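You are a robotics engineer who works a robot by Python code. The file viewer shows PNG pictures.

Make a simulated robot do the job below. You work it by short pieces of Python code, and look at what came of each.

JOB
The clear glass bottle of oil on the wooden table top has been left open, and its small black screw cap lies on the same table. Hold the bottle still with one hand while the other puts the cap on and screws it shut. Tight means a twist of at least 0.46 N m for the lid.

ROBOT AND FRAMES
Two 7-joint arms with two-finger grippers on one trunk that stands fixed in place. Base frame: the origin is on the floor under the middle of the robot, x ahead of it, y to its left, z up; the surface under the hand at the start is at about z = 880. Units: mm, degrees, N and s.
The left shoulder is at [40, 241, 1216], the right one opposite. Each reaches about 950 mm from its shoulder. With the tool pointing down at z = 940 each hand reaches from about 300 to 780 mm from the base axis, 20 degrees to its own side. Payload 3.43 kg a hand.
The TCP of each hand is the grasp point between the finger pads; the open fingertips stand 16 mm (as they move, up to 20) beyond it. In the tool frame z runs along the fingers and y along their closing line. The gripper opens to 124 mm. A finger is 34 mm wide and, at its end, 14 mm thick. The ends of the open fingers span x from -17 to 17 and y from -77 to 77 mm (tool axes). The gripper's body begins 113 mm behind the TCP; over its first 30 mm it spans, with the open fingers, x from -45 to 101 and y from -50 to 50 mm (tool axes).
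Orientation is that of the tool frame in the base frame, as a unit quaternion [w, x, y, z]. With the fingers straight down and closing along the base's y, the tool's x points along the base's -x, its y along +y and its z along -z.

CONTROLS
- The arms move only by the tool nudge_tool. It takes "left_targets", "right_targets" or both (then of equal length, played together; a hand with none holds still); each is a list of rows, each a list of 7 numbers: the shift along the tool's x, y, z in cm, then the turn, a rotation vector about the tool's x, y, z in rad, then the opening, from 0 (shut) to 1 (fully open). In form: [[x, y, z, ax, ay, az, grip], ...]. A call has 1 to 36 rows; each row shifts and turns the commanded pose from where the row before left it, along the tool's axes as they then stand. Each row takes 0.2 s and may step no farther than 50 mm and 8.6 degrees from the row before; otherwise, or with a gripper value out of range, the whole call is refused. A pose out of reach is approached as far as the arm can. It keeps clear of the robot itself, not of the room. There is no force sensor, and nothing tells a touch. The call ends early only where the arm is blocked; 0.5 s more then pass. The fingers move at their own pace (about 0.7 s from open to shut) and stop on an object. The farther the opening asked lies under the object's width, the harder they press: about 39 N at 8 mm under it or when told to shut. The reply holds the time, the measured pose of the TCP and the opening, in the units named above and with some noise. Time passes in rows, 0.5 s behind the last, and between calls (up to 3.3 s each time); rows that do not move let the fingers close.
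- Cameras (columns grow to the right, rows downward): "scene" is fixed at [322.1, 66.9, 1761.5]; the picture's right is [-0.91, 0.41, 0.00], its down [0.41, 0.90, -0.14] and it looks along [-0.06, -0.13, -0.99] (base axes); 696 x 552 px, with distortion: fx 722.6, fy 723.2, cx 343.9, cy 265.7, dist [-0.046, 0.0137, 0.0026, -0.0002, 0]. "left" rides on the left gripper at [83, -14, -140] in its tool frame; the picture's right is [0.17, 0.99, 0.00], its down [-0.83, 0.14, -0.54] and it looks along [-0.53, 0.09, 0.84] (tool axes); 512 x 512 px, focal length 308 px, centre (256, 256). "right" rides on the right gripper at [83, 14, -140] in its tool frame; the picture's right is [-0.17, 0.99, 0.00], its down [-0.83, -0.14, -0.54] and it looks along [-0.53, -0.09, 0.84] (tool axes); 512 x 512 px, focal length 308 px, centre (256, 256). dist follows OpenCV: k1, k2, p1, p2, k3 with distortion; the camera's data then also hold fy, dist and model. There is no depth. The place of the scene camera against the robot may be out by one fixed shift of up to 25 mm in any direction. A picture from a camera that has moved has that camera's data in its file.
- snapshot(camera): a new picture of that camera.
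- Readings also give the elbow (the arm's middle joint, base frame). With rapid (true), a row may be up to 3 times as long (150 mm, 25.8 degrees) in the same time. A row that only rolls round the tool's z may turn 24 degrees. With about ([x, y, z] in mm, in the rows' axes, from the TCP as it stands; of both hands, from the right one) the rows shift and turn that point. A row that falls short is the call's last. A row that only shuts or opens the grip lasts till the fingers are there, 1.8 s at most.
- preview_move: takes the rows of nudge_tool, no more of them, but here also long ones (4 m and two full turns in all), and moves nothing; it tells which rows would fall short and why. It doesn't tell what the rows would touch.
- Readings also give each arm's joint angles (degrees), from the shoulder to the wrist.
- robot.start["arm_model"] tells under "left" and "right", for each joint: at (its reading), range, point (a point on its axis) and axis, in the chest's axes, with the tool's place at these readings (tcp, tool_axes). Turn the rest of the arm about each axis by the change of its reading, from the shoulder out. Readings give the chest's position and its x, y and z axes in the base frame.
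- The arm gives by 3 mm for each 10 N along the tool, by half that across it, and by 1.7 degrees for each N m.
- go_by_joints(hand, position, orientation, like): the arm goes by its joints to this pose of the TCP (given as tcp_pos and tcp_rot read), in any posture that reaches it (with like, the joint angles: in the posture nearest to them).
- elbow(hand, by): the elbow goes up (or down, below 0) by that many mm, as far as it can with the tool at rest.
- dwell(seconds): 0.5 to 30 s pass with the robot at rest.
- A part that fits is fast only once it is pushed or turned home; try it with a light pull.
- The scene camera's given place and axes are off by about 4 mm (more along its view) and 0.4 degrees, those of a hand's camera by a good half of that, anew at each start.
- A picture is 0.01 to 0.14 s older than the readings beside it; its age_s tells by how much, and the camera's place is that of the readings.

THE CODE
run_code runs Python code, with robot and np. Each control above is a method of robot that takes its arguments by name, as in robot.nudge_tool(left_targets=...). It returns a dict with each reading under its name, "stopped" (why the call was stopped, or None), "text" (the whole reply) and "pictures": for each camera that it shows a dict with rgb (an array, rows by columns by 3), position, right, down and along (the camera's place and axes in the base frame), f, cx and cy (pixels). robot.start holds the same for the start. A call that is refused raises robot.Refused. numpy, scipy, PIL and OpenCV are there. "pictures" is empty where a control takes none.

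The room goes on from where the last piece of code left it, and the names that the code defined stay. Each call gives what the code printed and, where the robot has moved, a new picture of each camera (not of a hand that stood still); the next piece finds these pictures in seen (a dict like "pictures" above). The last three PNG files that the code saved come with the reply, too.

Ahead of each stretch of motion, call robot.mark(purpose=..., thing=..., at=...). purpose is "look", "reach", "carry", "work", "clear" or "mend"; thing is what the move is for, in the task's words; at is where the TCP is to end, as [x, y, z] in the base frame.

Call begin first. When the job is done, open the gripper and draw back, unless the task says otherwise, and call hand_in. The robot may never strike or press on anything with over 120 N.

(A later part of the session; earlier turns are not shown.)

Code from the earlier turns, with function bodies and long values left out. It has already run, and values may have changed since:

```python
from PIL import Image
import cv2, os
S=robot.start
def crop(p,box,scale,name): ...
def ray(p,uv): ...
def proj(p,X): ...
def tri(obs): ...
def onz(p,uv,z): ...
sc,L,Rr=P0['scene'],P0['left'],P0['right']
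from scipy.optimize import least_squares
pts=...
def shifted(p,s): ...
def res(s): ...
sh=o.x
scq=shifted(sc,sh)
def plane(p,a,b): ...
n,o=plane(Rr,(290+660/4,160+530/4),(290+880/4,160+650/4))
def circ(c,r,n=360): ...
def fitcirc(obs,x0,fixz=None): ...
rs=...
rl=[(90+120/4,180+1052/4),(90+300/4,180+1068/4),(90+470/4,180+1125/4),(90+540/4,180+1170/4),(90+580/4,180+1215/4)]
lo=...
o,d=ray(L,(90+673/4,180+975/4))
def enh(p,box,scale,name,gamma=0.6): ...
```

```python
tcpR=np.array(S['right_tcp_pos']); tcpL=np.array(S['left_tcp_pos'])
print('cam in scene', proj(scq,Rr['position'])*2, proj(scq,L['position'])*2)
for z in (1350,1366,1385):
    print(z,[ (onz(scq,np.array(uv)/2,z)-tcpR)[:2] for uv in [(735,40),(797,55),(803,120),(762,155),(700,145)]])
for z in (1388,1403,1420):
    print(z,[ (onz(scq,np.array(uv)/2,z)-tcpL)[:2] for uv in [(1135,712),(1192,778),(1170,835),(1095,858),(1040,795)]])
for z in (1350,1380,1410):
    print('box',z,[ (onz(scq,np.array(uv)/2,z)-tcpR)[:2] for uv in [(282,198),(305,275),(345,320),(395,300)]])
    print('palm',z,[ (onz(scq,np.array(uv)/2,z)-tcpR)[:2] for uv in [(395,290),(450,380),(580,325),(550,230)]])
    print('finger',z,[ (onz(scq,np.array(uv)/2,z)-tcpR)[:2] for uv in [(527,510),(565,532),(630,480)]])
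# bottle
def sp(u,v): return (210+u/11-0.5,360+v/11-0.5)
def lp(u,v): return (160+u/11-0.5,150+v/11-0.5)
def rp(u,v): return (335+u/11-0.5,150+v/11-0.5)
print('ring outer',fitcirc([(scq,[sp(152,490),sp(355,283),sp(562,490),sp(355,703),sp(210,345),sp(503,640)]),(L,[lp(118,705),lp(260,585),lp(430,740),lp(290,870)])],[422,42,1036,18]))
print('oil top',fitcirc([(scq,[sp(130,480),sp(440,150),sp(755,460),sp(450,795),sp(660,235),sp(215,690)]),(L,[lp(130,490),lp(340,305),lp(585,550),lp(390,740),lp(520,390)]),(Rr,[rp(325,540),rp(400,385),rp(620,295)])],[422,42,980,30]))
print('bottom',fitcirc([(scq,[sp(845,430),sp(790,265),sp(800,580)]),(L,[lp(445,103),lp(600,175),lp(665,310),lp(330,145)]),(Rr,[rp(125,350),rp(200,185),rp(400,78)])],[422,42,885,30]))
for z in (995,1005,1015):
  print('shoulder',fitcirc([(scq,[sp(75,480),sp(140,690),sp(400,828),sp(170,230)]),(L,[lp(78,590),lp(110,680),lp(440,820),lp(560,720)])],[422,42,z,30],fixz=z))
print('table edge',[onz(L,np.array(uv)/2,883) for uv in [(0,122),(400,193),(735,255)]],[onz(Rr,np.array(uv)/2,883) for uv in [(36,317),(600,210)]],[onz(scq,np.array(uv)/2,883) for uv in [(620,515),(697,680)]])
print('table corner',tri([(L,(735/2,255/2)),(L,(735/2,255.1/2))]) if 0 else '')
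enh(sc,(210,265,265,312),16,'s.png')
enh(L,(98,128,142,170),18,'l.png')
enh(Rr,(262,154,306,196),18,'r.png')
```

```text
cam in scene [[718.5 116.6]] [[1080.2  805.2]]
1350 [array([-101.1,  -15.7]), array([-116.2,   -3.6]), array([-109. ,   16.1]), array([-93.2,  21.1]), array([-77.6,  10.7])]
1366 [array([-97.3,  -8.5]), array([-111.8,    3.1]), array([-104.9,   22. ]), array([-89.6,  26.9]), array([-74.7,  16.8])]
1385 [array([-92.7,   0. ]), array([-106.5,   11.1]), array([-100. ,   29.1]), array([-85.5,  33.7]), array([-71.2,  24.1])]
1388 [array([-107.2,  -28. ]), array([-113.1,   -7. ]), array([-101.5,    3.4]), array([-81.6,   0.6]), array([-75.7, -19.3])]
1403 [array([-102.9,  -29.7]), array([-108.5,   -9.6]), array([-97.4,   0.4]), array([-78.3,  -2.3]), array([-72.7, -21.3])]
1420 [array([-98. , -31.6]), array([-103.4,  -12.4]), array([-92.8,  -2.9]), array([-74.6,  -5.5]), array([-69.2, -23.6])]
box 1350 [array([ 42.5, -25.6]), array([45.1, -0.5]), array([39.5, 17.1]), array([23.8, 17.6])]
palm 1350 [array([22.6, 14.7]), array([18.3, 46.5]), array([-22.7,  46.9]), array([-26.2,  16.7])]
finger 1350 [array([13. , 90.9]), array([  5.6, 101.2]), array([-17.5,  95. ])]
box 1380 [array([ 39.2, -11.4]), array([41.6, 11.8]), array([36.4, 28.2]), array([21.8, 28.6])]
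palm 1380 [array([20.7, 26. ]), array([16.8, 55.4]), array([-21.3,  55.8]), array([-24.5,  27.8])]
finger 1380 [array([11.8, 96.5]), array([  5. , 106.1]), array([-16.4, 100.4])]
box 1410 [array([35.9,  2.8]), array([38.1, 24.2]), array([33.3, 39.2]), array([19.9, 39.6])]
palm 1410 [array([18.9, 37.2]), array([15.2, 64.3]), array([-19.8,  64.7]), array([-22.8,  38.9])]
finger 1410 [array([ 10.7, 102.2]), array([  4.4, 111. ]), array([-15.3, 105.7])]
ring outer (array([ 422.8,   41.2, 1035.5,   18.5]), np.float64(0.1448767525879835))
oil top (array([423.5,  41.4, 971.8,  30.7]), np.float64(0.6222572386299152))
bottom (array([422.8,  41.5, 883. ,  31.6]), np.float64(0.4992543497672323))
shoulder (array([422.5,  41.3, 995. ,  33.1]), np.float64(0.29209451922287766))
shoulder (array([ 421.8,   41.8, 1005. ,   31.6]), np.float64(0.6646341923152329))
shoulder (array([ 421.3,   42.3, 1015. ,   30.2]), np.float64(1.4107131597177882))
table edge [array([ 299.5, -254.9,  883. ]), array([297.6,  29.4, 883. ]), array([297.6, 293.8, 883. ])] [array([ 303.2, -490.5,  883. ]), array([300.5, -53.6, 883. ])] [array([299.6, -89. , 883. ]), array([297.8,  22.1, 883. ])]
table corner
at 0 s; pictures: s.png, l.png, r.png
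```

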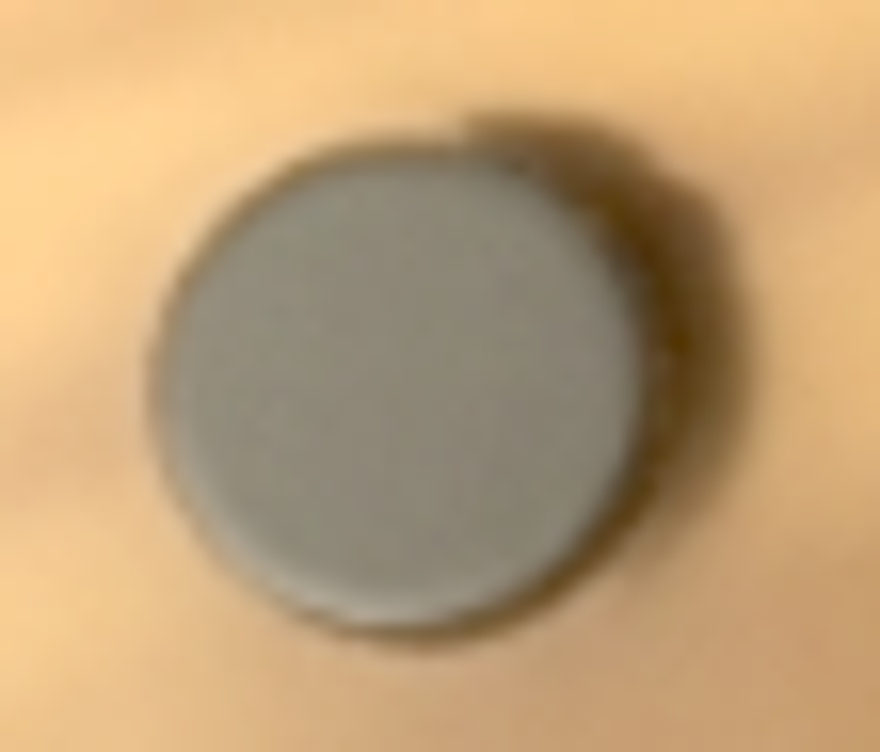

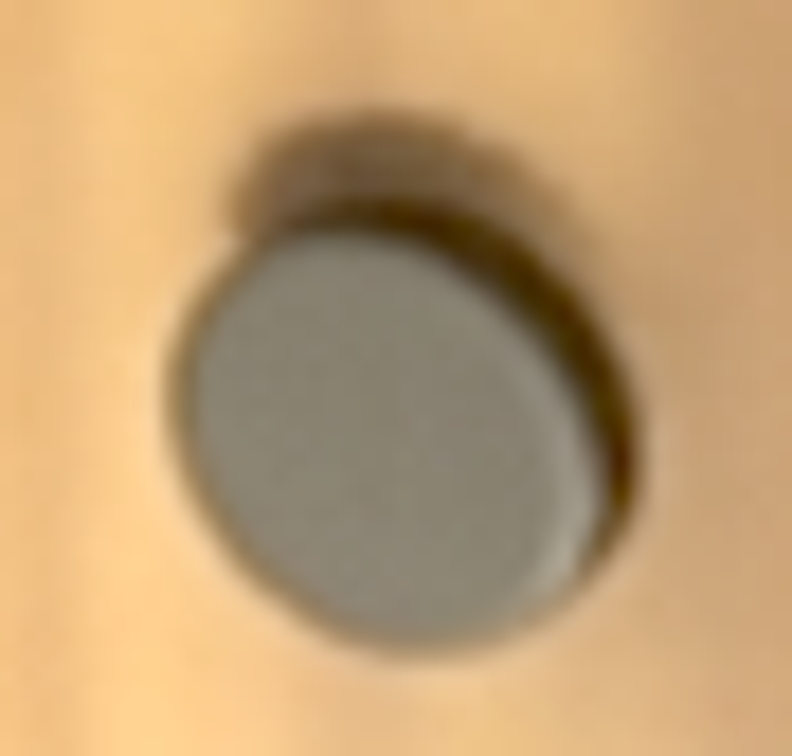

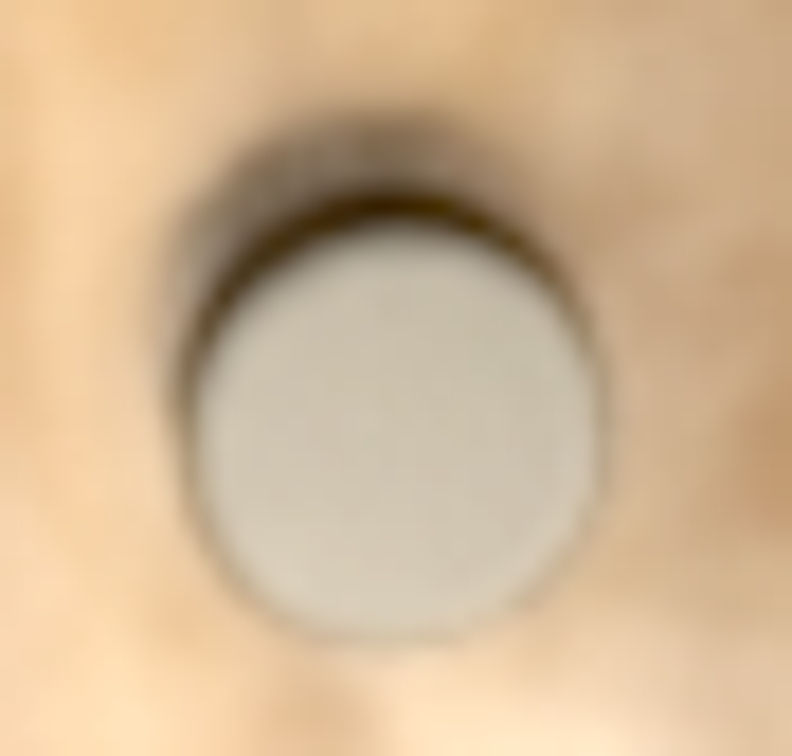

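```python
from scipy.spatial.transform import Rotation as Rot, Slerp
def q2R(q): return Rot.from_quat([q[1],q[2],q[3],q[0]]).as_matrix()
def R2q(R):
    x,y,z,w=Rot.from_matrix(R).as_quat(); return [w,x,y,z]
AM=S['arm_model']; CH=np.array([0,0,1215.5])
def fk(h,q,pts=False):
    m=AM[h]; R=np.eye(3); t=np.zeros(3); P=[]
    for i in range(7):
        a=np.array(m['axis'][i]);a/=np.linalg.norm(a); p=np.array(m['point'][i])
        P.append(R@p+t+CH)
        Ri=Rot.from_rotvec(a*np.radians(q[i]-m['at'][i])).as_matrix()
        t=t+R@(p-Ri@p); R=R@Ri
    pos=R@np.array(m['tcp'])+t+CH; Rt=R@np.array(m['tool_axes']).T
    return (pos,Rt,np.array(P)) if pts else (pos,Rt)
def ik(h,p,R,q0,w=0.02):
    q=np.array(q0,float)
    for it in range(40):
        pp,RR=fk(h,q); e=np.r_[p-pp,200*Rot.from_matrix(R@RR.T).as_rotvec()]
        if np.linalg.norm(e)<0.05: break
        J=np.zeros((6,7))
        for i in range(7):
            d=np.zeros(7);d[i]=0.1;p2,R2=fk(h,q+d)
            J[:,i]=np.r_[p2-pp,200*Rot.from_matrix(R2@RR.T).as_rotvec()]/0.1
        q+=J.T@np.linalg.solve(J@J.T+w*np.eye(6),e)
    return q
def Rdown(az):   # tool down, camera (tool x) toward azimuth az
    a=np.radians(az); x=np.array([np.cos(a),np.sin(a),0]); z=np.array([0,0,-1.]); return np.stack([x,np.cross(z,x),z],1)
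def Rside(psi,phi):
    a,b=np.radians(psi),np.radians(phi)
    z=np.array([np.cos(a)*np.cos(b),np.sin(a)*np.cos(b),-np.sin(b)]); x=np.array([np.cos(a)*np.sin(b),np.sin(a)*np.sin(b),np.cos(b)])
    return np.stack([x,np.cross(z,x),z],1)
cmd={'left':[np.array([317.8,119.7,1263.8]),Rdown(180),1.0],'right':[np.array([319.0,-118.4,1226.1]),Rdown(180),1.0]}
def rows_from(start,poses):
    p,R=start[0],start[1]; out=[]
    for pp,RR,g in poses:
        out.append([float(v) for v in np.r_[R.T@(pp-p)/10,Rot.from_matrix(R.T@RR).as_rotvec(),g]]); p,R=pp,RR
    return out
def lin(a,b,n,ease=False):
    sl=Slerp([0,1],Rot.from_matrix([a[1],b[1]])); o=[]
    for i in range(1,n+1):
        s=i/n
        if ease: s=0.5*s+0.5*(3*s*s-2*s**3)
        o.append((a[0]+(b[0]-a[0])*s,sl(s).as_matrix(),a[2]+(b[2]-a[2])*s))
    return o
B0=np.array([422.8,41.3]); W=np.array([362.,5.]); CAP=np.array([396.6,-89.])
for psi in (-50,-65,-80):
    Rg=Rside(psi,12); g=np.r_[B0,972]; pre=g-110*Rg[:,2]
    poses=lin(cmd['left'],(pre,Rg,0.8),20)+lin((pre,Rg,.8),(g,Rg,.8),3)+lin((g,Rg,.8),(np.r_[W,972],Rg,.8),3)
    q=AM['left']['at']
    for i,(p,R,_) in enumerate(poses):
        q=ik('left',p,R,q)
        if i in (9,19,22,25): print(psi,i,q,fk('left',q,True)[2][3])
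    print(robot.preview_move(left_targets=rows_from(cmd['left'],poses))['text'])
q=AM['right']['at']
a=(np.r_[CAP,905],Rdown(180),.5); b=(np.r_[W,1050],Rdown(180),.5)
poses=lin(cmd['right'],a,10)+lin(a,b,6)
for i,(p,R,_) in enumerate(poses):
    q=ik('right',p,R,q)
    if i in (9,15): print(i,q,fk('right',q,True)[2][3])
print(robot.preview_move(right_targets=rows_from(cmd['right'],poses)))
```

```text
-50 9 [ 81.7  72.2 -62.4 139.1 -81.4  72.7 -78.2] [ 179.1  581.5 1209.9]
-50 19 [  11.9   82.   -57.2  150.2 -231.6   23.2   90.3] [  72.4  600.3 1143.9]
-50 22 [  31.3   59.1  -69.3  140.  -202.1   32.4   56.3] [ 160.3  540.5 1039.2]
-50 25 [  25.1   53.3  -72.9  146.9 -212.3   45.4   48.6] [151.3 517.1 999.5]
left hand would fall short: row 13, 14, 15, 16, 17, 18, 19, 20, 25, 26 (row 13: joint 4 at its end (1 is at the shoulder); short by 7.0 mm and 4.0 degrees; no clear posture reaches the last pose from here; it does with the tool turned by [-7.0, -9.0, 10.0] degrees about the base axes)
-65 9 [ 83.6  68.2 -65.2 131.2 -78.1  81.5 -90.9] [ 203.   570.7 1210.4]
-65 19 [  26.3   83.8  -60.7  137.6    2.6   11.3 -130.5] [  83.1  602.5 1162.8]
-65 22 [  49.8   63.7  -83.4  132.2   -7.2   -6.6 -111.6] [ 187.6  555.9 1095.7]
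-65 25 [  43.2   60.5  -83.7  141.1   -8.   -20.3 -110.8] [ 184.6  544.6 1066.5]
every row is in reach
-80 9 [  86.1   63.1  -68.6  123.3  -77.5   90.8 -102. ] [ 231.9  554.8 1213.9]
-80 19 [  43.6   77.6  -69.2  122.7  -29.8   38.2 -109.8] [ 121.9  592.7 1145.5]
-80 22 [ 51.5  61.7 -79.2 122.2 -41.   21.4 -91.1] [ 200.8  549.2 1095.3]
-80 25 [ 57.2  61.  -91.9 132.5 -45.3   5.7 -81.5] [ 211.6  546.5 1103.6]
every row is in reach
9 [  84.4   33.9  -95.3  122.3 -130.7  103.1 -123.3] [ 359.6 -419.7 1181.3]
15 [  97.1   18.2  -83.4  118.3 -118.6  116.1 -117.8] [ 394.5 -326.1 1263.1]
{'stopped': None, 'text': 'every row is in reach', 'every row is in reach': '', 'pictures': {}}
at 0 s; pictures: scene
```

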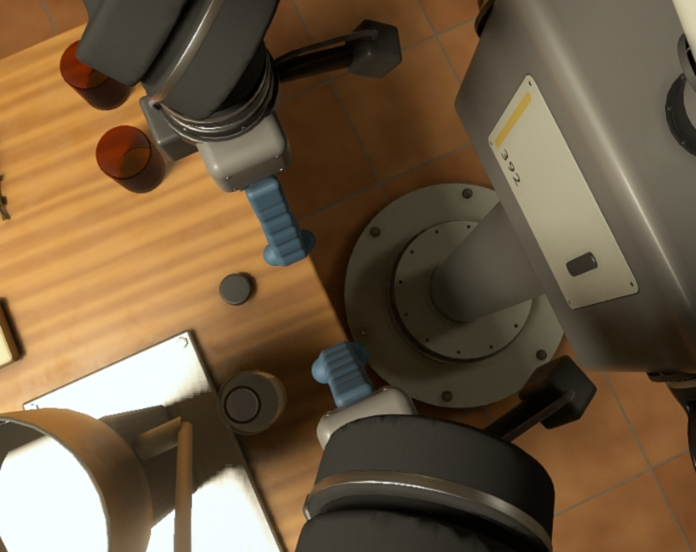

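```python
def handpts(h,g):
    w=124*g/2; P=[]
    for z in np.linspace(-113,19,12):
        for x in (-19,0,19):
            for s in (-1,1):
                P.append([x,s*(w+14+min(0.3*(19-z),26)),z]); P.append([x,s*w,z])
    for z in np.linspace(-190,-113,5):
        for x in np.linspace(-45,45,4):
            for y in np.linspace(-52,52,4): P.append([x,y,z])
    for z in np.linspace(-300,-190,6):
        for a in np.linspace(0,6.28,12): P.append([52*np.cos(a),52*np.sin(a),z])
    c=np.array([88,14 if h=='right' else -14,-142])
    for v in np.array(np.meshgrid([-1,0,1],[-1,0,1],[-1,0,1])).reshape(3,-1).T:
        if v.any(): P.append(c+27*v/np.linalg.norm(v))
    return np.array(P,float)
def segd(P,a,b):
    a,b=np.array(a,float),np.array(b,float); t=np.clip((P-a)@(b-a)/((b-a)@(b-a)),0,1); return np.linalg.norm(P-a-np.outer(t,b-a),axis=1)
def cyl(P,c,r,z0,z1):
    dr=np.hypot(P[:,0]-c[0],P[:,1]-c[1])-r; dz=np.maximum(z0-P[:,2],P[:,2]-z1)
    return np.where((dr>0)&(dz>0),np.hypot(dr,dz),np.maximum(dr,dz))
def boxd(P,lo,hi): return np.linalg.norm(np.maximum(0,np.maximum(np.array(lo)-P,P-np.array(hi))),axis=1)
def clear(h,poses,b=None):
    out={}
    for p,R,g in poses:
        P=handpts(h,g)@R.T+p
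        d={'lever':segd(P,(476,38,1062),(477,146,1269))-8,'ball':np.linalg.norm(P-[477,146,1269],axis=1)-21,'axle':segd(P,(476,50,1062),(530,58,1062))-15,
           'hopper':cyl(P,(574.5,60),84,1150,1286),'box':boxd(P,(524,0,880),(630,120,1102)),'table':np.where(P[:,0]>295,P[:,2]-884,999),'plate':boxd(P,(468,-68,880),(685,270,898))}
        if b is not None: d['bottle']=np.minimum(cyl(P,b,32,880,1015),cyl(P,b,19,880,1036))
        for k,v in d.items(): out[k]=min(out.get(k,1e9),round(float(v.min()),1))
    return out
def hh(pl,pr):
    from scipy.spatial.distance import cdist
    return min(cdist(handpts('left',a[2])@a[1].T+a[0],handpts('right',b[2])@b[1].T+b[0]).min() for a,b in zip(pl,pr))
def bez(a,ctrl,b,n,rot_end=1.0,e=0.5):
    sl=Slerp([0,1],Rot.from_matrix([a[1],b[1]])); C=[a[0]]+[np.array(c,float) for c in ctrl]+[b[0]]; o=[]
    for i in range(1,n+1):
        u=i/n; s=(1-e)*u+e*(3*u*u-2*u**3); Q=C
        while len(Q)>1: Q=[(1-s)*Q[j]+s*Q[j+1] for j in range(len(Q)-1)]
        r=min(1,s/rot_end)
        o.append((Q[0],sl(r).as_matrix(),a[2]+(b[2]-a[2])*s))
    return o
def steps(rows):
    r=np.array(rows); return np.linalg.norm(r[:,:3],axis=1).max()*10, np.degrees(np.linalg.norm(r[:,3:6],axis=1).max())
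RG=Rside(-80,17); GZ=972
gL=np.r_[B0,GZ]; preL=gL-85*RG[:,2]
pl=bez(cmd['left'],[preL-70*RG[:,2]+[-25,0,25]],(preL,RG,0.8),18,e=0.4)
RC=Rdown(218)
pr=bez(cmd['right'],[np.r_[CAP,1060]],(np.r_[CAP,950],RC,0.5),18,e=0.4)
print(clear('left',pl,B0),clear('right',pr,B0),hh(pl,pr))
rl,rr=rows_from(cmd['left'],pl),rows_from(cmd['right'],pr); print(steps(rl),steps(rr))
p2=lin(pl[-1],(gL,RG,.8),4); print(clear('left',p2,B0))
print(robot.preview_move(left_targets=rl,right_targets=rr)['text'])
q=AM['left']['at']
for p,R,_ in pl+p2+lin(p2[-1],(np.r_[W,GZ],RG,.5),3): q=ik('left',p,R,q); print(q)
spin=[(np.r_[W,1050],Rdown(a),0.3) for a in range(230,-120,-10)]
print(clear('right',spin),hh([(np.r_[W,GZ],RG,.52)]*len(spin),spin))
```

```text
{'lever': 21.1, 'ball': 20.3, 'axle': 49.7, 'hopper': 56.7, 'box': 47.0, 'table': 89.1, 'plate': 75.1, 'bottle': 42.7} {'lever': 87.1, 'ball': 170.3, 'axle': 87.9, 'hopper': 97.9, 'box': 110.6, 'table': 47.0, 'plate': 60.2, 'bottle': 48.6} 42.05283779906073
(np.float64(22.710628866814805), np.float64(7.8356079901938145)) (np.float64(20.14617208914922), np.float64(2.528120713305903))
{'lever': 62.8, 'ball': 132.1, 'axle': 52.4, 'hopper': 84.8, 'box': 23.6, 'table': 64.3, 'plate': 50.3, 'bottle': 17.6}
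every row is in reach
[ 123.2   39.2  -77.6  118.   -94.5  128.8 -135.5]
[ 119.2   42.1  -76.8  119.4  -93.6  125.8 -131.3]
[ 114.7   45.3  -76.   120.8  -92.7  122.2 -127. ]
[ 110.    48.8  -75.3  122.   -91.6  118.1 -122.8]
[ 105.    52.4  -74.6  122.9  -90.3  113.4 -118.8]
[  99.8   56.1  -73.9  123.5  -88.7  108.2 -115.1]
[  94.5   59.6  -73.4  123.8  -86.6  102.4 -111.6]
[  89.3   62.9  -73.   123.9  -84.1   96.2 -108.3]
[  84.1   65.9  -72.7  123.8  -81.2   89.6 -105.2]
[  79.2   68.4  -72.6  123.6  -77.7   82.7 -102.4]
[ 74.5  70.6 -72.6 123.4 -73.9  75.6 -99.8]
[ 70.1  72.2 -72.7 123.3 -69.7  68.5 -97.5]
[ 66.1  73.5 -72.9 123.3 -65.3  61.6 -95.4]
[ 62.3  74.3 -73.1 123.5 -60.8  54.9 -93.7]
[ 58.9  74.8 -73.2 123.9 -56.3  48.5 -92.3]
[ 55.8  75.  -73.2 124.4 -52.   42.7 -91.3]
[ 53.   75.  -73.1 125.  -47.8  37.4 -90.6]
[ 50.5  74.8 -72.7 125.6 -44.1  33.  -90.3]
[ 51.9  71.6 -74.8 125.6 -47.4  29.9 -85.9]
[ 53.5  68.5 -77.2 125.3 -50.6  26.9 -81.5]
[ 55.4  65.3 -80.  124.8 -53.7  23.8 -77.1]
[ 57.5  62.  -83.1 124.1 -56.5  20.8 -72.8]
[ 60.3  62.  -88.2 127.7 -60.4  15.5 -66.5]
[ 65.8  61.5 -96.3 131.2 -65.6   9.  -58. ]
[  78.7   58.8 -113.   134.4  -69.2   -2.1  -47.5]
{'lever': 27.6, 'ball': 73.0, 'axle': 58.9, 'hopper': 19.7, 'box': 89.2, 'table': 147.0, 'plate': 149.5} 26.950118284762784
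at 0 s; pictures: scene
```

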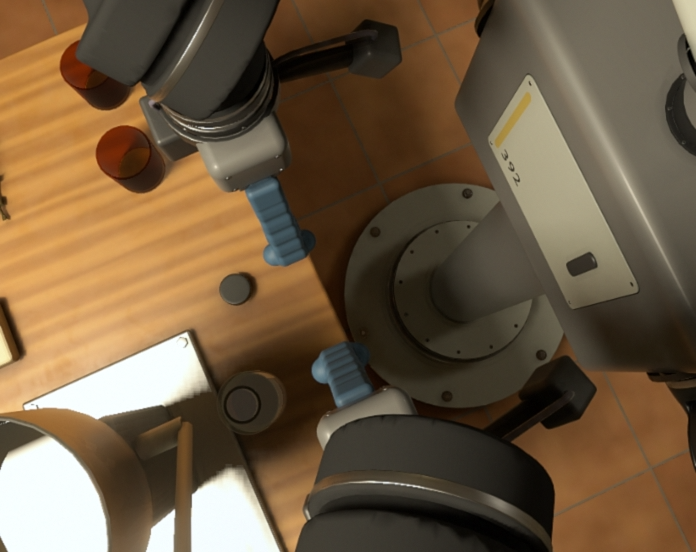

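```python
W=np.array([364.,-2.])
RG=Rside(-85,16); gL=np.r_[B0,GZ]; preL=gL-85*RG[:,2]
pl=bez(cmd['left'],[[300,190,1120],preL-60*RG[:,2]+[-25,0,10]],(preL,RG,0.78),18,e=0.4)
cl=clear('left',pl,B0); print(cl,hh(pl,pr))
print(clear('left',lin(pl[-1],(gL,RG,.78),4),B0))
spin=[(np.r_[W,1050],Rdown(a),0.3) for a in range(230,-120,-10)]
print(clear('right',spin),hh([(np.r_[W,GZ],RG,.52)]*len(spin),spin))
rl,rr=rows_from(cmd['left'],pl),rows_from(cmd['right'],pr); print(steps(rl),steps(rr))
pv=robot.preview_move(left_targets=rl,right_targets=rr)['text']; print(pv)
last={}
def report(r):
    for h in ('left','right'):
        if h+'_tcp_pos' in r:
            p=np.array(r[h+'_tcp_pos']);R=q2R(r[h+'_tcp_rot'])
            e=np.degrees(Rot.from_matrix(R@cmd[h][1].T).as_rotvec())
            print(h,'pos',p,'err',p-cmd[h][0],'rot err(base) [%.2f %.2f %.2f]'%tuple(e),'az %.1f'%np.degrees(np.arctan2(R[1,0],R[0,0])),'open',r[h+'_opening'],'q',r[h+'_joint angles'],'elbow',r[h+'_elbow'])
    print('stopped',r['stopped'],'clock',r.get('clock'))
def go(pl=None,pr=None,**kw):
    a={}
    if pl: a['left_targets']=rows_from(cmd['left'],pl)
    if pr: a['right_targets']=rows_from(cmd['right'],pr)
    r=robot.nudge_tool(**a,**kw)
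    if pl: cmd['left']=list(pl[-1])
    if pr: cmd['right']=list(pr[-1])
    last['r']=r; report(r); return r
if min(cl.values())>30 and hh(pl,pr)>30 and pv=='every row is in reach':
    robot.mark(purpose='reach',thing='bottle of oil (left hand) and its screw cap (right hand)',at=[float(v) for v in preL])
    r=go(pl,pr); print(r['text'])
```

```text
{'lever': 45.1, 'ball': 37.7, 'axle': 57.1, 'hopper': 78.3, 'box': 39.9, 'table': 87.9, 'plate': 73.9, 'bottle': 43.7} 44.00611517408699
{'lever': 61.8, 'ball': 130.4, 'axle': 51.0, 'hopper': 80.0, 'box': 19.0, 'table': 64.5, 'plate': 50.5, 'bottle': 16.4}
{'lever': 29.8, 'ball': 76.3, 'axle': 59.9, 'hopper': 20.0, 'box': 88.0, 'table': 147.0, 'plate': 148.6} 29.670582145798623
(np.float64(22.796370545292138), np.float64(7.630529202150566)) (np.float64(20.14617208914922), np.float64(2.528120713305903))
every row is in reach
left pos [417.3 121.6 995.6] err [ 1.6 -1.1  0.2] rot err(base) [-0.11 -0.17 0.30] az -85.3 open 96.8 q [54.6, 72.3, -75.9, 120.2, -41.0, 41.1, -98.5] elbow [158.9, 578.3, 1140.7]
right pos [396.9 -89.2 949.1] err [ 0.3 -0.2 -0.9] rot err(base) [-0.04 0.11 -0.08] az -142.1 open 61.5 q [92.6, 33.9, -96.7, 123.1, -122.4, 101.7, -160.5] elbow [360.9, -419.7, 1226.2]
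stopped None clock 4.3
clock: 4.3
left_tcp_pos: [417.3, 121.6, 995.6]
left_tcp_rot: [0.405, 0.589, -0.538, 0.446]
left_opening: 96.8
left_joint angles: [54.6, 72.3, -75.9, 120.2, -41.0, 41.1, -98.5]
left_elbow: [158.9, 578.3, 1140.7]
right_tcp_pos: [396.9, -89.2, 949.1]
right_tcp_rot: [-0.001, -0.325, 0.946, 0.0]
right_opening: 61.5
right_joint angles: [92.6, 33.9, -96.7, 123.1, -122.4, 101.7, -160.5]
right_elbow: [360.9, -419.7, 1226.2]
left joints allow a turn about the tool's z of: [80.0, -310.0]
right joints allow a turn about the tool's z of: [360.0, -20.0]
chest position: [0.6, 0.1, 1215.4]
chest axes: [[1.0, 0.0, 0.0], [0.0, 1.0, 0.0], [0.0, 0.0, 1.0]]
at 4 s; pictures: scene, right, left
```

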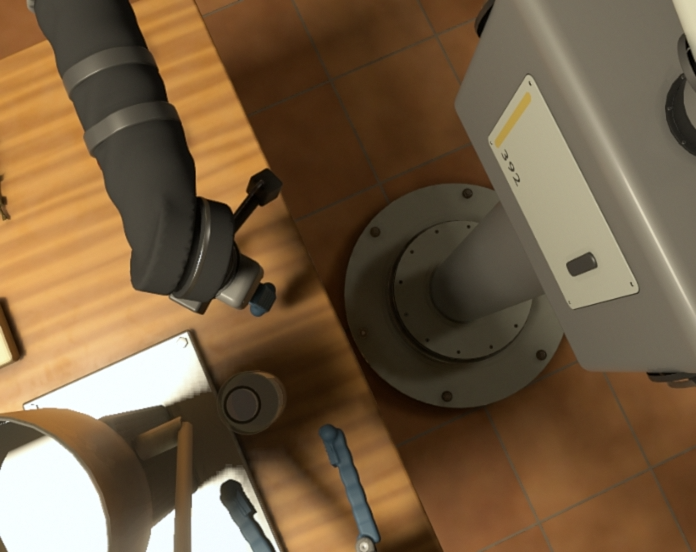

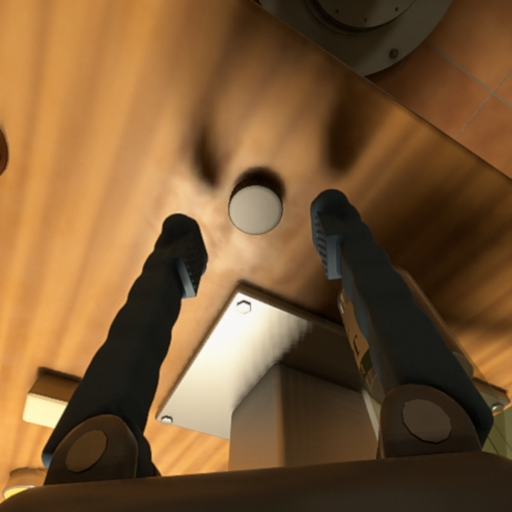

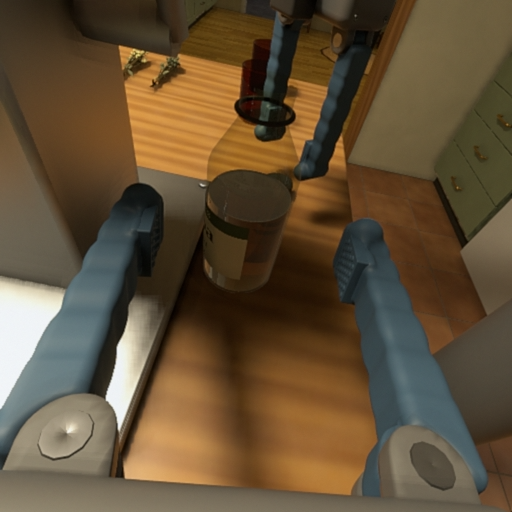

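```python
P1=dict(seen)
for k in P1: print(k,{a:b for a,b in P1[k].items() if a!='rgb'})
enh(P1['left'],(190,80,320,300),5,'l.png',0.8)
enh(P1['right'],(215,160,300,245),12,'r.png',0.55)
enh(P1['left'],(222,82,312,142),12,'l2.png',0.7)
```

```text
scene {'position': array([ 322.1,   66.9, 1761.5]), 'right': array([-0.9,  0.4,  0. ]), 'down': array([ 0.4,  0.9, -0.1]), 'along': array([-0.1, -0.1, -1. ]), 'f': 722.6, 'cx': 343.9, 'cy': 265.7, 'fy': 723.2, 'dist': array([-0.,  0.,  0., -0.,  0.]), 'model': 'radial', 'age_s': 0.063}
right {'position': array([ 323.4, -129.9, 1089.5]), 'right': array([-0.5,  0.9,  0. ]), 'down': array([0.7, 0.4, 0.5]), 'along': array([ 0.5,  0.3, -0.8]), 'f': 308.3, 'cx': 256.0, 'cy': 256.0, 'age_s': 0.024}
left {'position': array([ 420.5,  233.8, 1114.7]), 'right': array([-1. , -0.1,  0.2]), 'down': array([-0.2,  0.7, -0.7]), 'along': array([-0. , -0.7, -0.7]), 'f': 308.3, 'cx': 256.0, 'cy': 256.0, 'age_s': 0.032}
at 4 s; pictures: l.png, r.png, l2.png
```

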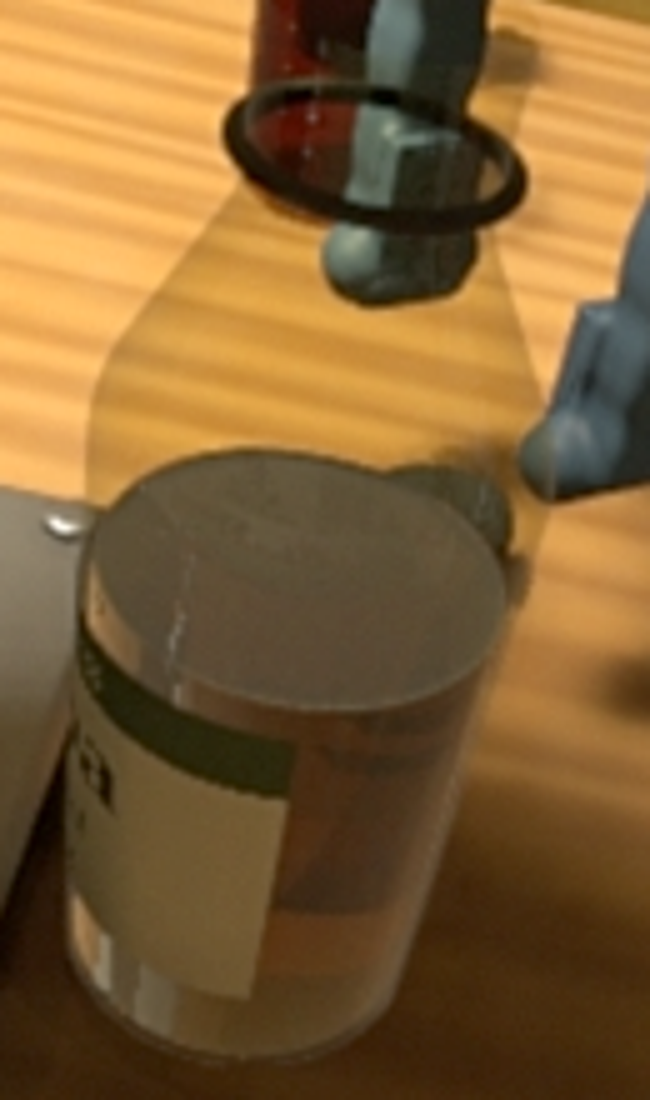

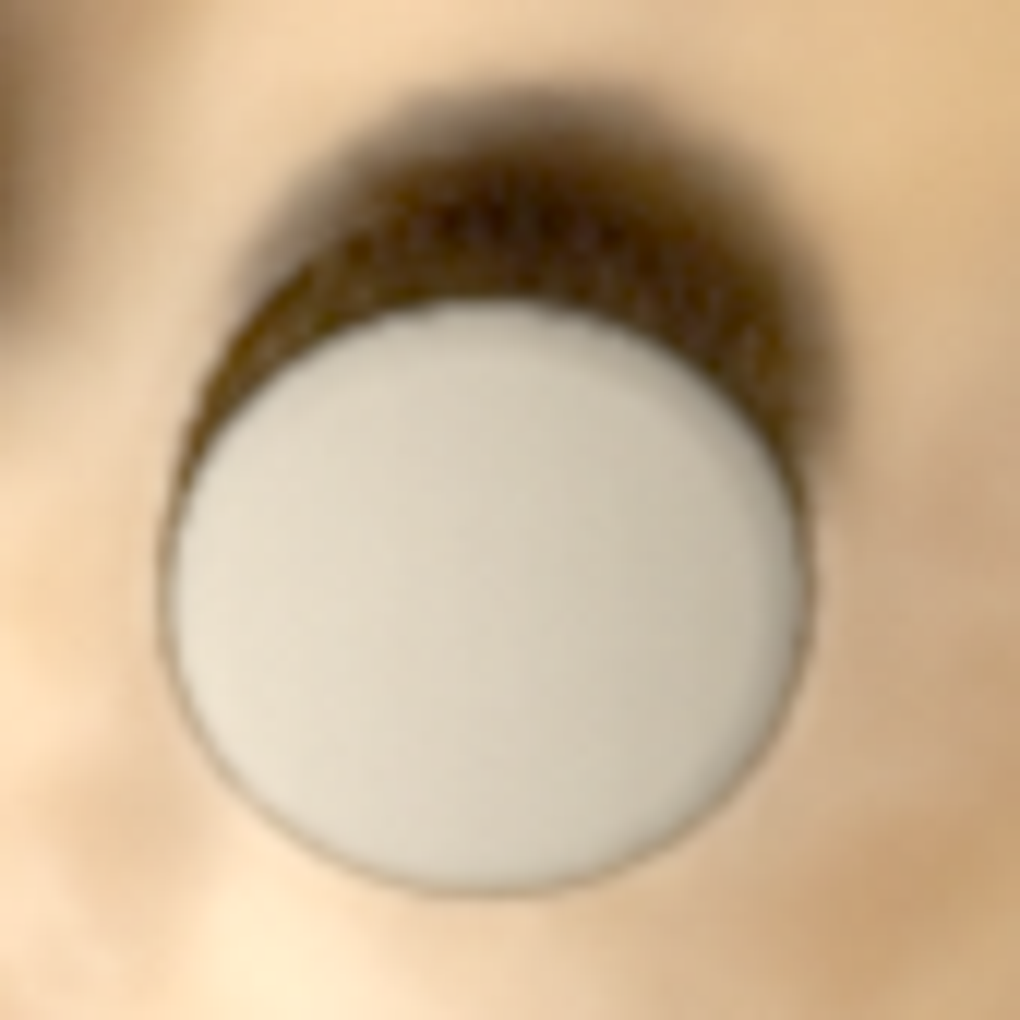

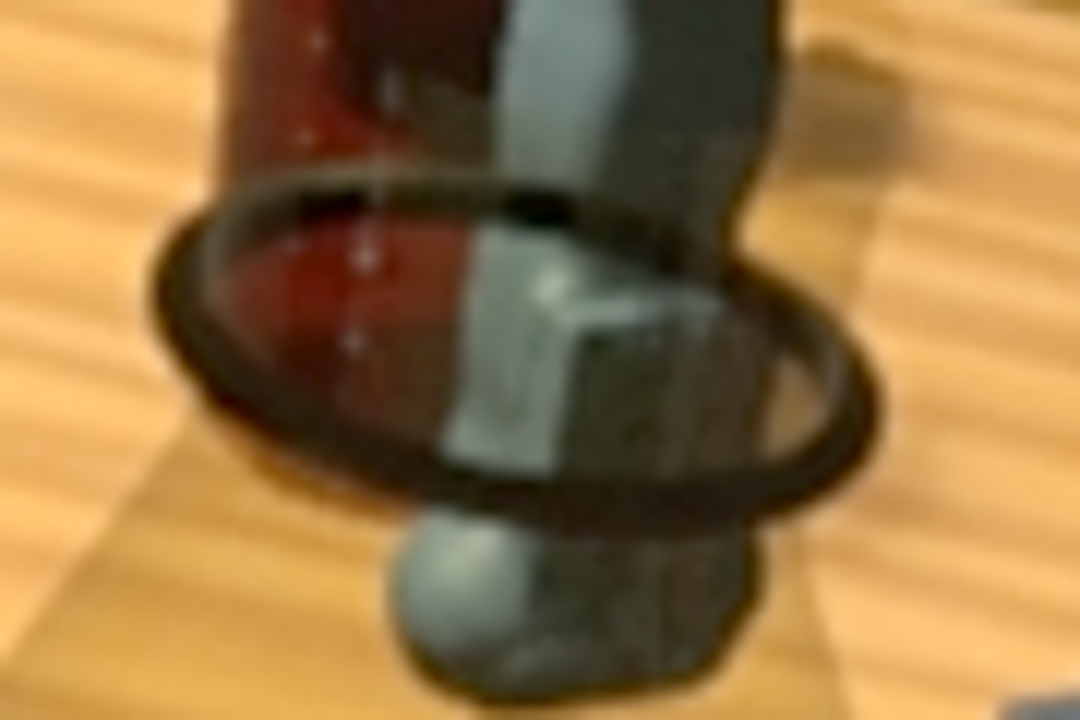

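```python
R1,L1=P1['right'],P1['left']
def mk(x0,y0,s): return lambda u,v:(x0+u/s-0.5,y0+v/s-0.5)
a=mk(215,160,12); s_=mk(210,265,16); l_=mk(98,128,18); r_=mk(262,154,18)
top1=[a(165,590),a(490,298),a(808,590),a(490,893),a(260,388),a(715,380),a(265,815),a(712,812)]
tops=[s_(150,385),s_(400,145),s_(645,385),s_(395,632)]
topl=[l_(175,400),l_(345,228),l_(605,490),l_(420,660)]
topr=[r_(190,440),r_(400,222),r_(605,440),r_(380,648)]
print('cap top',fitcirc([(R1,top1),(scq,tops),(L,topl),(Rr,topr)],[397,-89,898,18.5]))
print('cap top R only',fitcirc([(R1,top1),(Rr,topr)],[397,-89,898,18.5]))
for z in (894,896,898,900): print(z,fitcirc([(R1,top1)],[397,-89,z,18.5],fixz=z),fitcirc([(scq,tops)],[397,-89,z,18.5],fixz=z))
b=mk(190,80,5); c=mk(222,82,12)
ringmid=[c(178,280),c(420,195),c(860,410),c(620,505),c(330,425),c(690,262)]
print('ring mid',fitcirc([(L1,ringmid),(scq,[sp(166,490),sp(355,297),sp(548,490),sp(355,688)]),(L,[lp(127,705),lp(260,595),lp(420,740),lp(290,860)])],[422,42,1036,18]))
print('bottom',fitcirc([(L1,[b(70,960),b(130,1035),b(240,1062),b(340,1045),b(398,995)]),(scq,[sp(845,430),sp(790,265),sp(800,580)]),(L,[lp(445,103),lp(600,175),lp(665,310),lp(330,145)]),(Rr,[rp(125,350),rp(200,185),rp(400,78)])],[422,42,885,30]))
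def over(p,curves,box,scale,name,gamma=0.7):
    enh(p,box,scale,name,gamma); im=np.array(Image.open(name))
    for X,col in curves:
        uv=(proj(p,X)+0.5-np.array(box[:2]))*scale
        for u in uv: cv2.circle(im,(int(round(u[0])),int(round(u[1]))),1,col,-1)
    Image.fromarray(im).save(name)
over(R1,[(circ([396.6,-89,z],18.6,90),col) for z,col in ((898,(0,255,0)),(885,(255,0,0)),(880,(0,0,255)))],(215,160,300,245),12,'r.png',0.4)
tp=np.array(last['r']['right_tcp_pos']);tR=q2R(last['r']['right_tcp_rot'])
def padrect(tp,tR,w): 
    o=[]
    for s in (-1,1):
        for t in np.linspace(-1,1,20): o+= [[17*t,s*w/2,16],[17*t,s*w/2,0],[17*t,s*w/2,-16],[17,s*w/2,16*t],[-17,s*w/2,16*t]]
    return np.array(o)@tR.T+tp
over(L1,[(padrect(tp,tR,61.5),(255,0,0))],(240,90,350,200),9,'l.png')
over(R1,[(padrect(tp,tR,61.5),(255,0,0))],(150,170,380,310),5,'r2.png',0.5)
```

```text
cap top (array([398.2, -89.7, 898.9,  18.1]), np.float64(0.5960124256446452))
cap top R only (array([398. , -89.9, 899.7,  17.9]), np.float64(0.6050611095224934))
894 (array([400.4, -88.8, 894. ,  18.5]), np.float64(0.15956572586716633)) (array([398.3, -89.9, 894. ,  18.5]), np.float64(0.09602974230673918))
896 (array([399.6, -89.2, 896. ,  18.3]), np.float64(0.1595657258671708)) (array([398.1, -89.6, 896. ,  18.5]), np.float64(0.0960297423067292))
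898 (array([398.8, -89.6, 898. ,  18.1]), np.float64(0.15956572586717482)) (array([397.9, -89.2, 898. ,  18.5]), np.float64(0.09602974230672848))
900 (array([398. , -90. , 900. ,  17.9]), np.float64(0.1595657258671719)) (array([397.7, -88.9, 900. ,  18.4]), np.float64(0.09602974230674051))
ring mid (array([ 426.5,   40.7, 1033.1,   17.2]), np.float64(1.9293330168226879))
bottom (array([427.7,  40.9, 886.8,  35.5]), np.float64(1.0946094275834064))
at 4 s; pictures: r.png, l.png, r2.png
```

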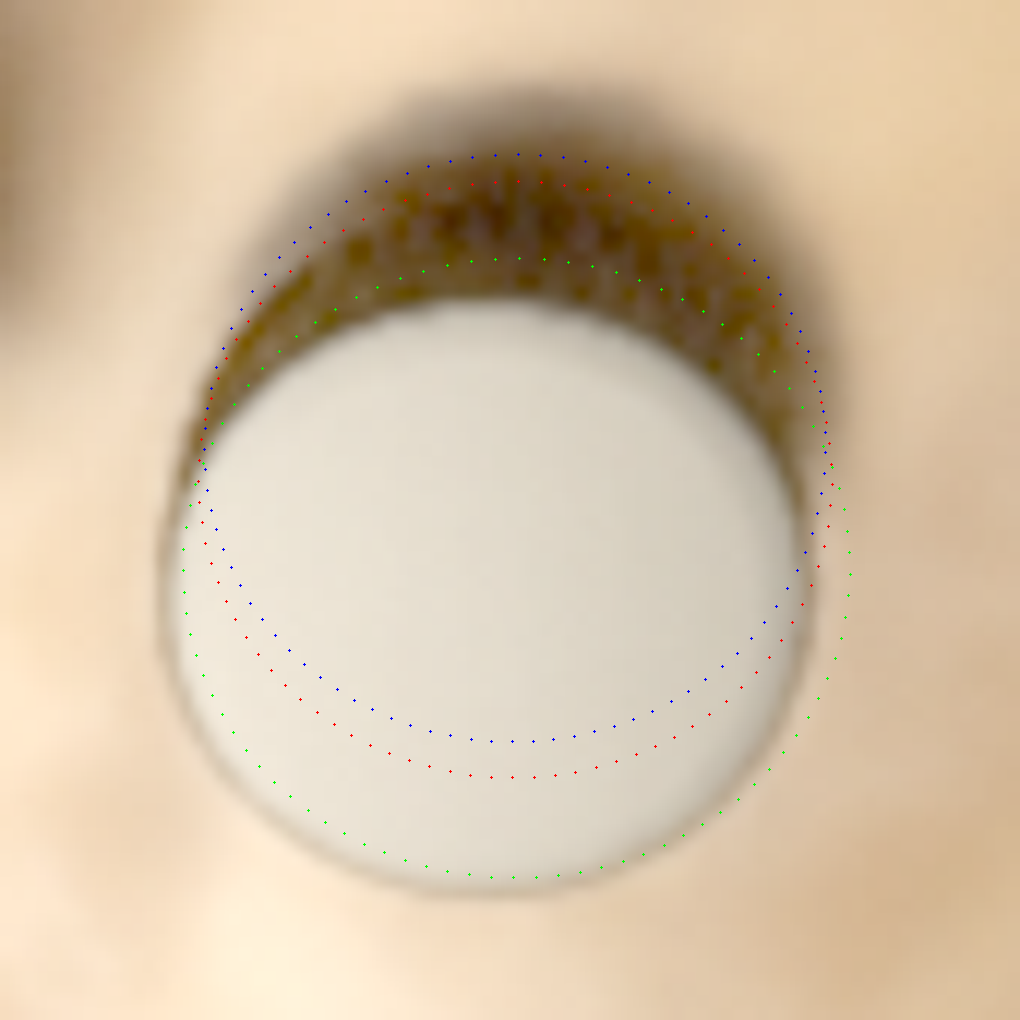

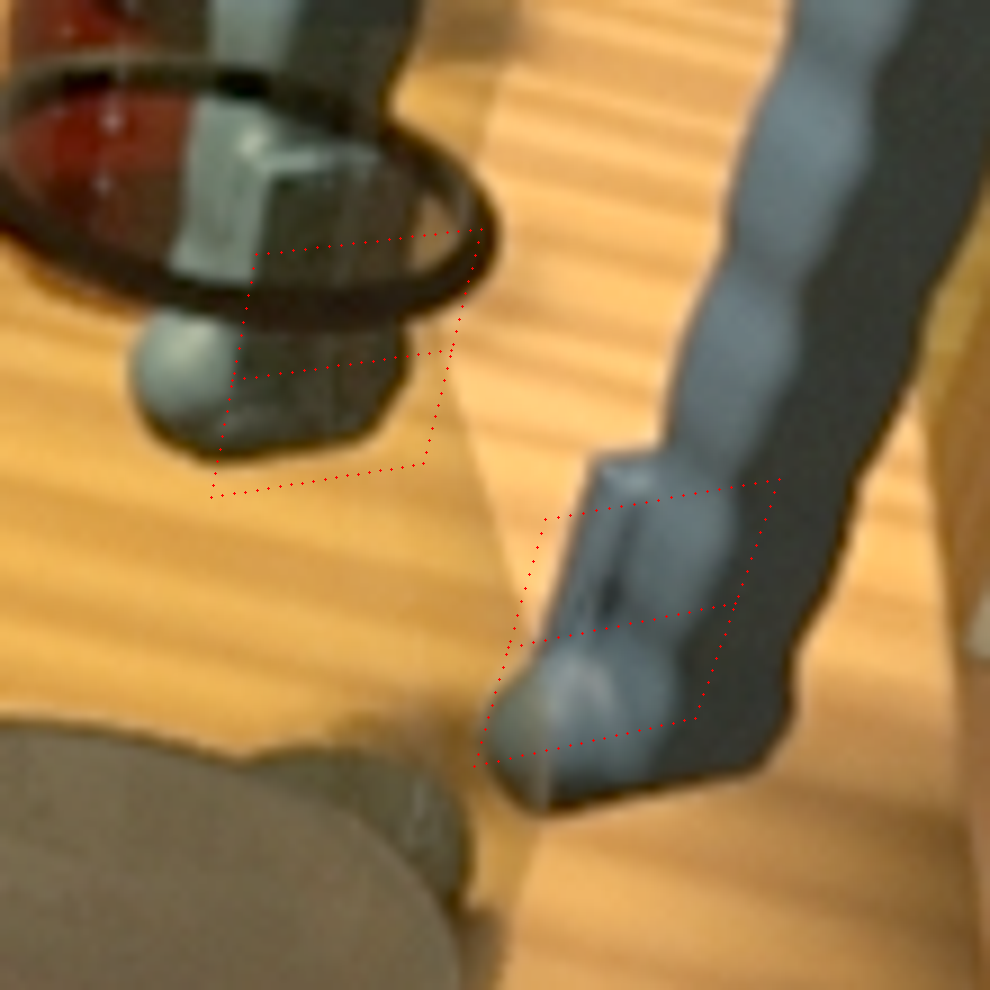

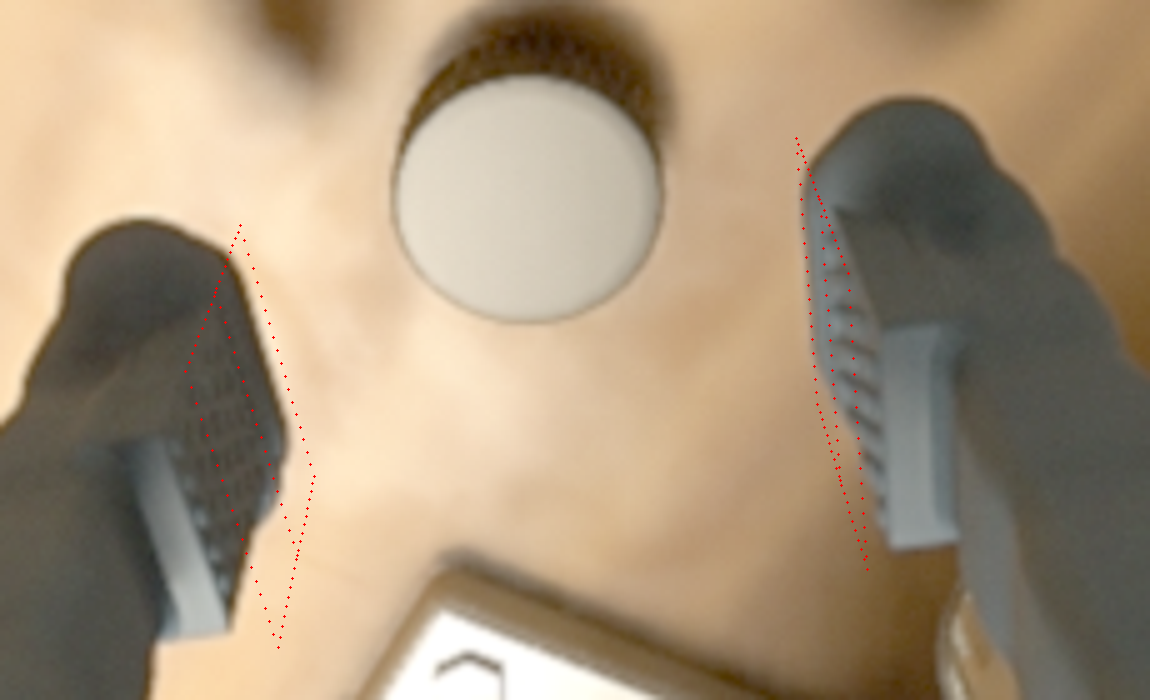

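```python
np.set_printoptions(precision=2,suppress=True)
for i in range(3):
    for h in ('left','right'):
        r=robot.snapshot(camera=h); p=r['pictures'][h]
        print(h,p['position'],np.array(p['along'])*100,r.get(h+'_tcp_pos'),r.get(h+'_tcp_rot'))
print(r['text'])
enh(P1['left'],(0,170,256,512),4,'l.png',0.8)
enh(P1['left'],(256,170,512,512),4,'l2.png',0.8)
enh(P1['right'],(20,180,500,490),3,'r.png',0.6)
```

```text
left [ 420.5  233.8 1114.7] [ -2.77 -66.87 -74.29] None None
right [ 323.4 -129.9 1089.5] [ 47.21  25.59 -84.36] None None
left [ 420.5  233.8 1114.7] [ -2.77 -66.87 -74.29] None None
right [ 323.4 -129.9 1089.5] [ 47.21  25.59 -84.36] None None
left [ 420.5  233.8 1114.7] [ -2.77 -66.87 -74.29] None None
right [ 323.4 -129.9 1089.5] [ 47.21  25.59 -84.36] None None
taken
at 4 s; pictures: l.png, l2.png, r.png
```

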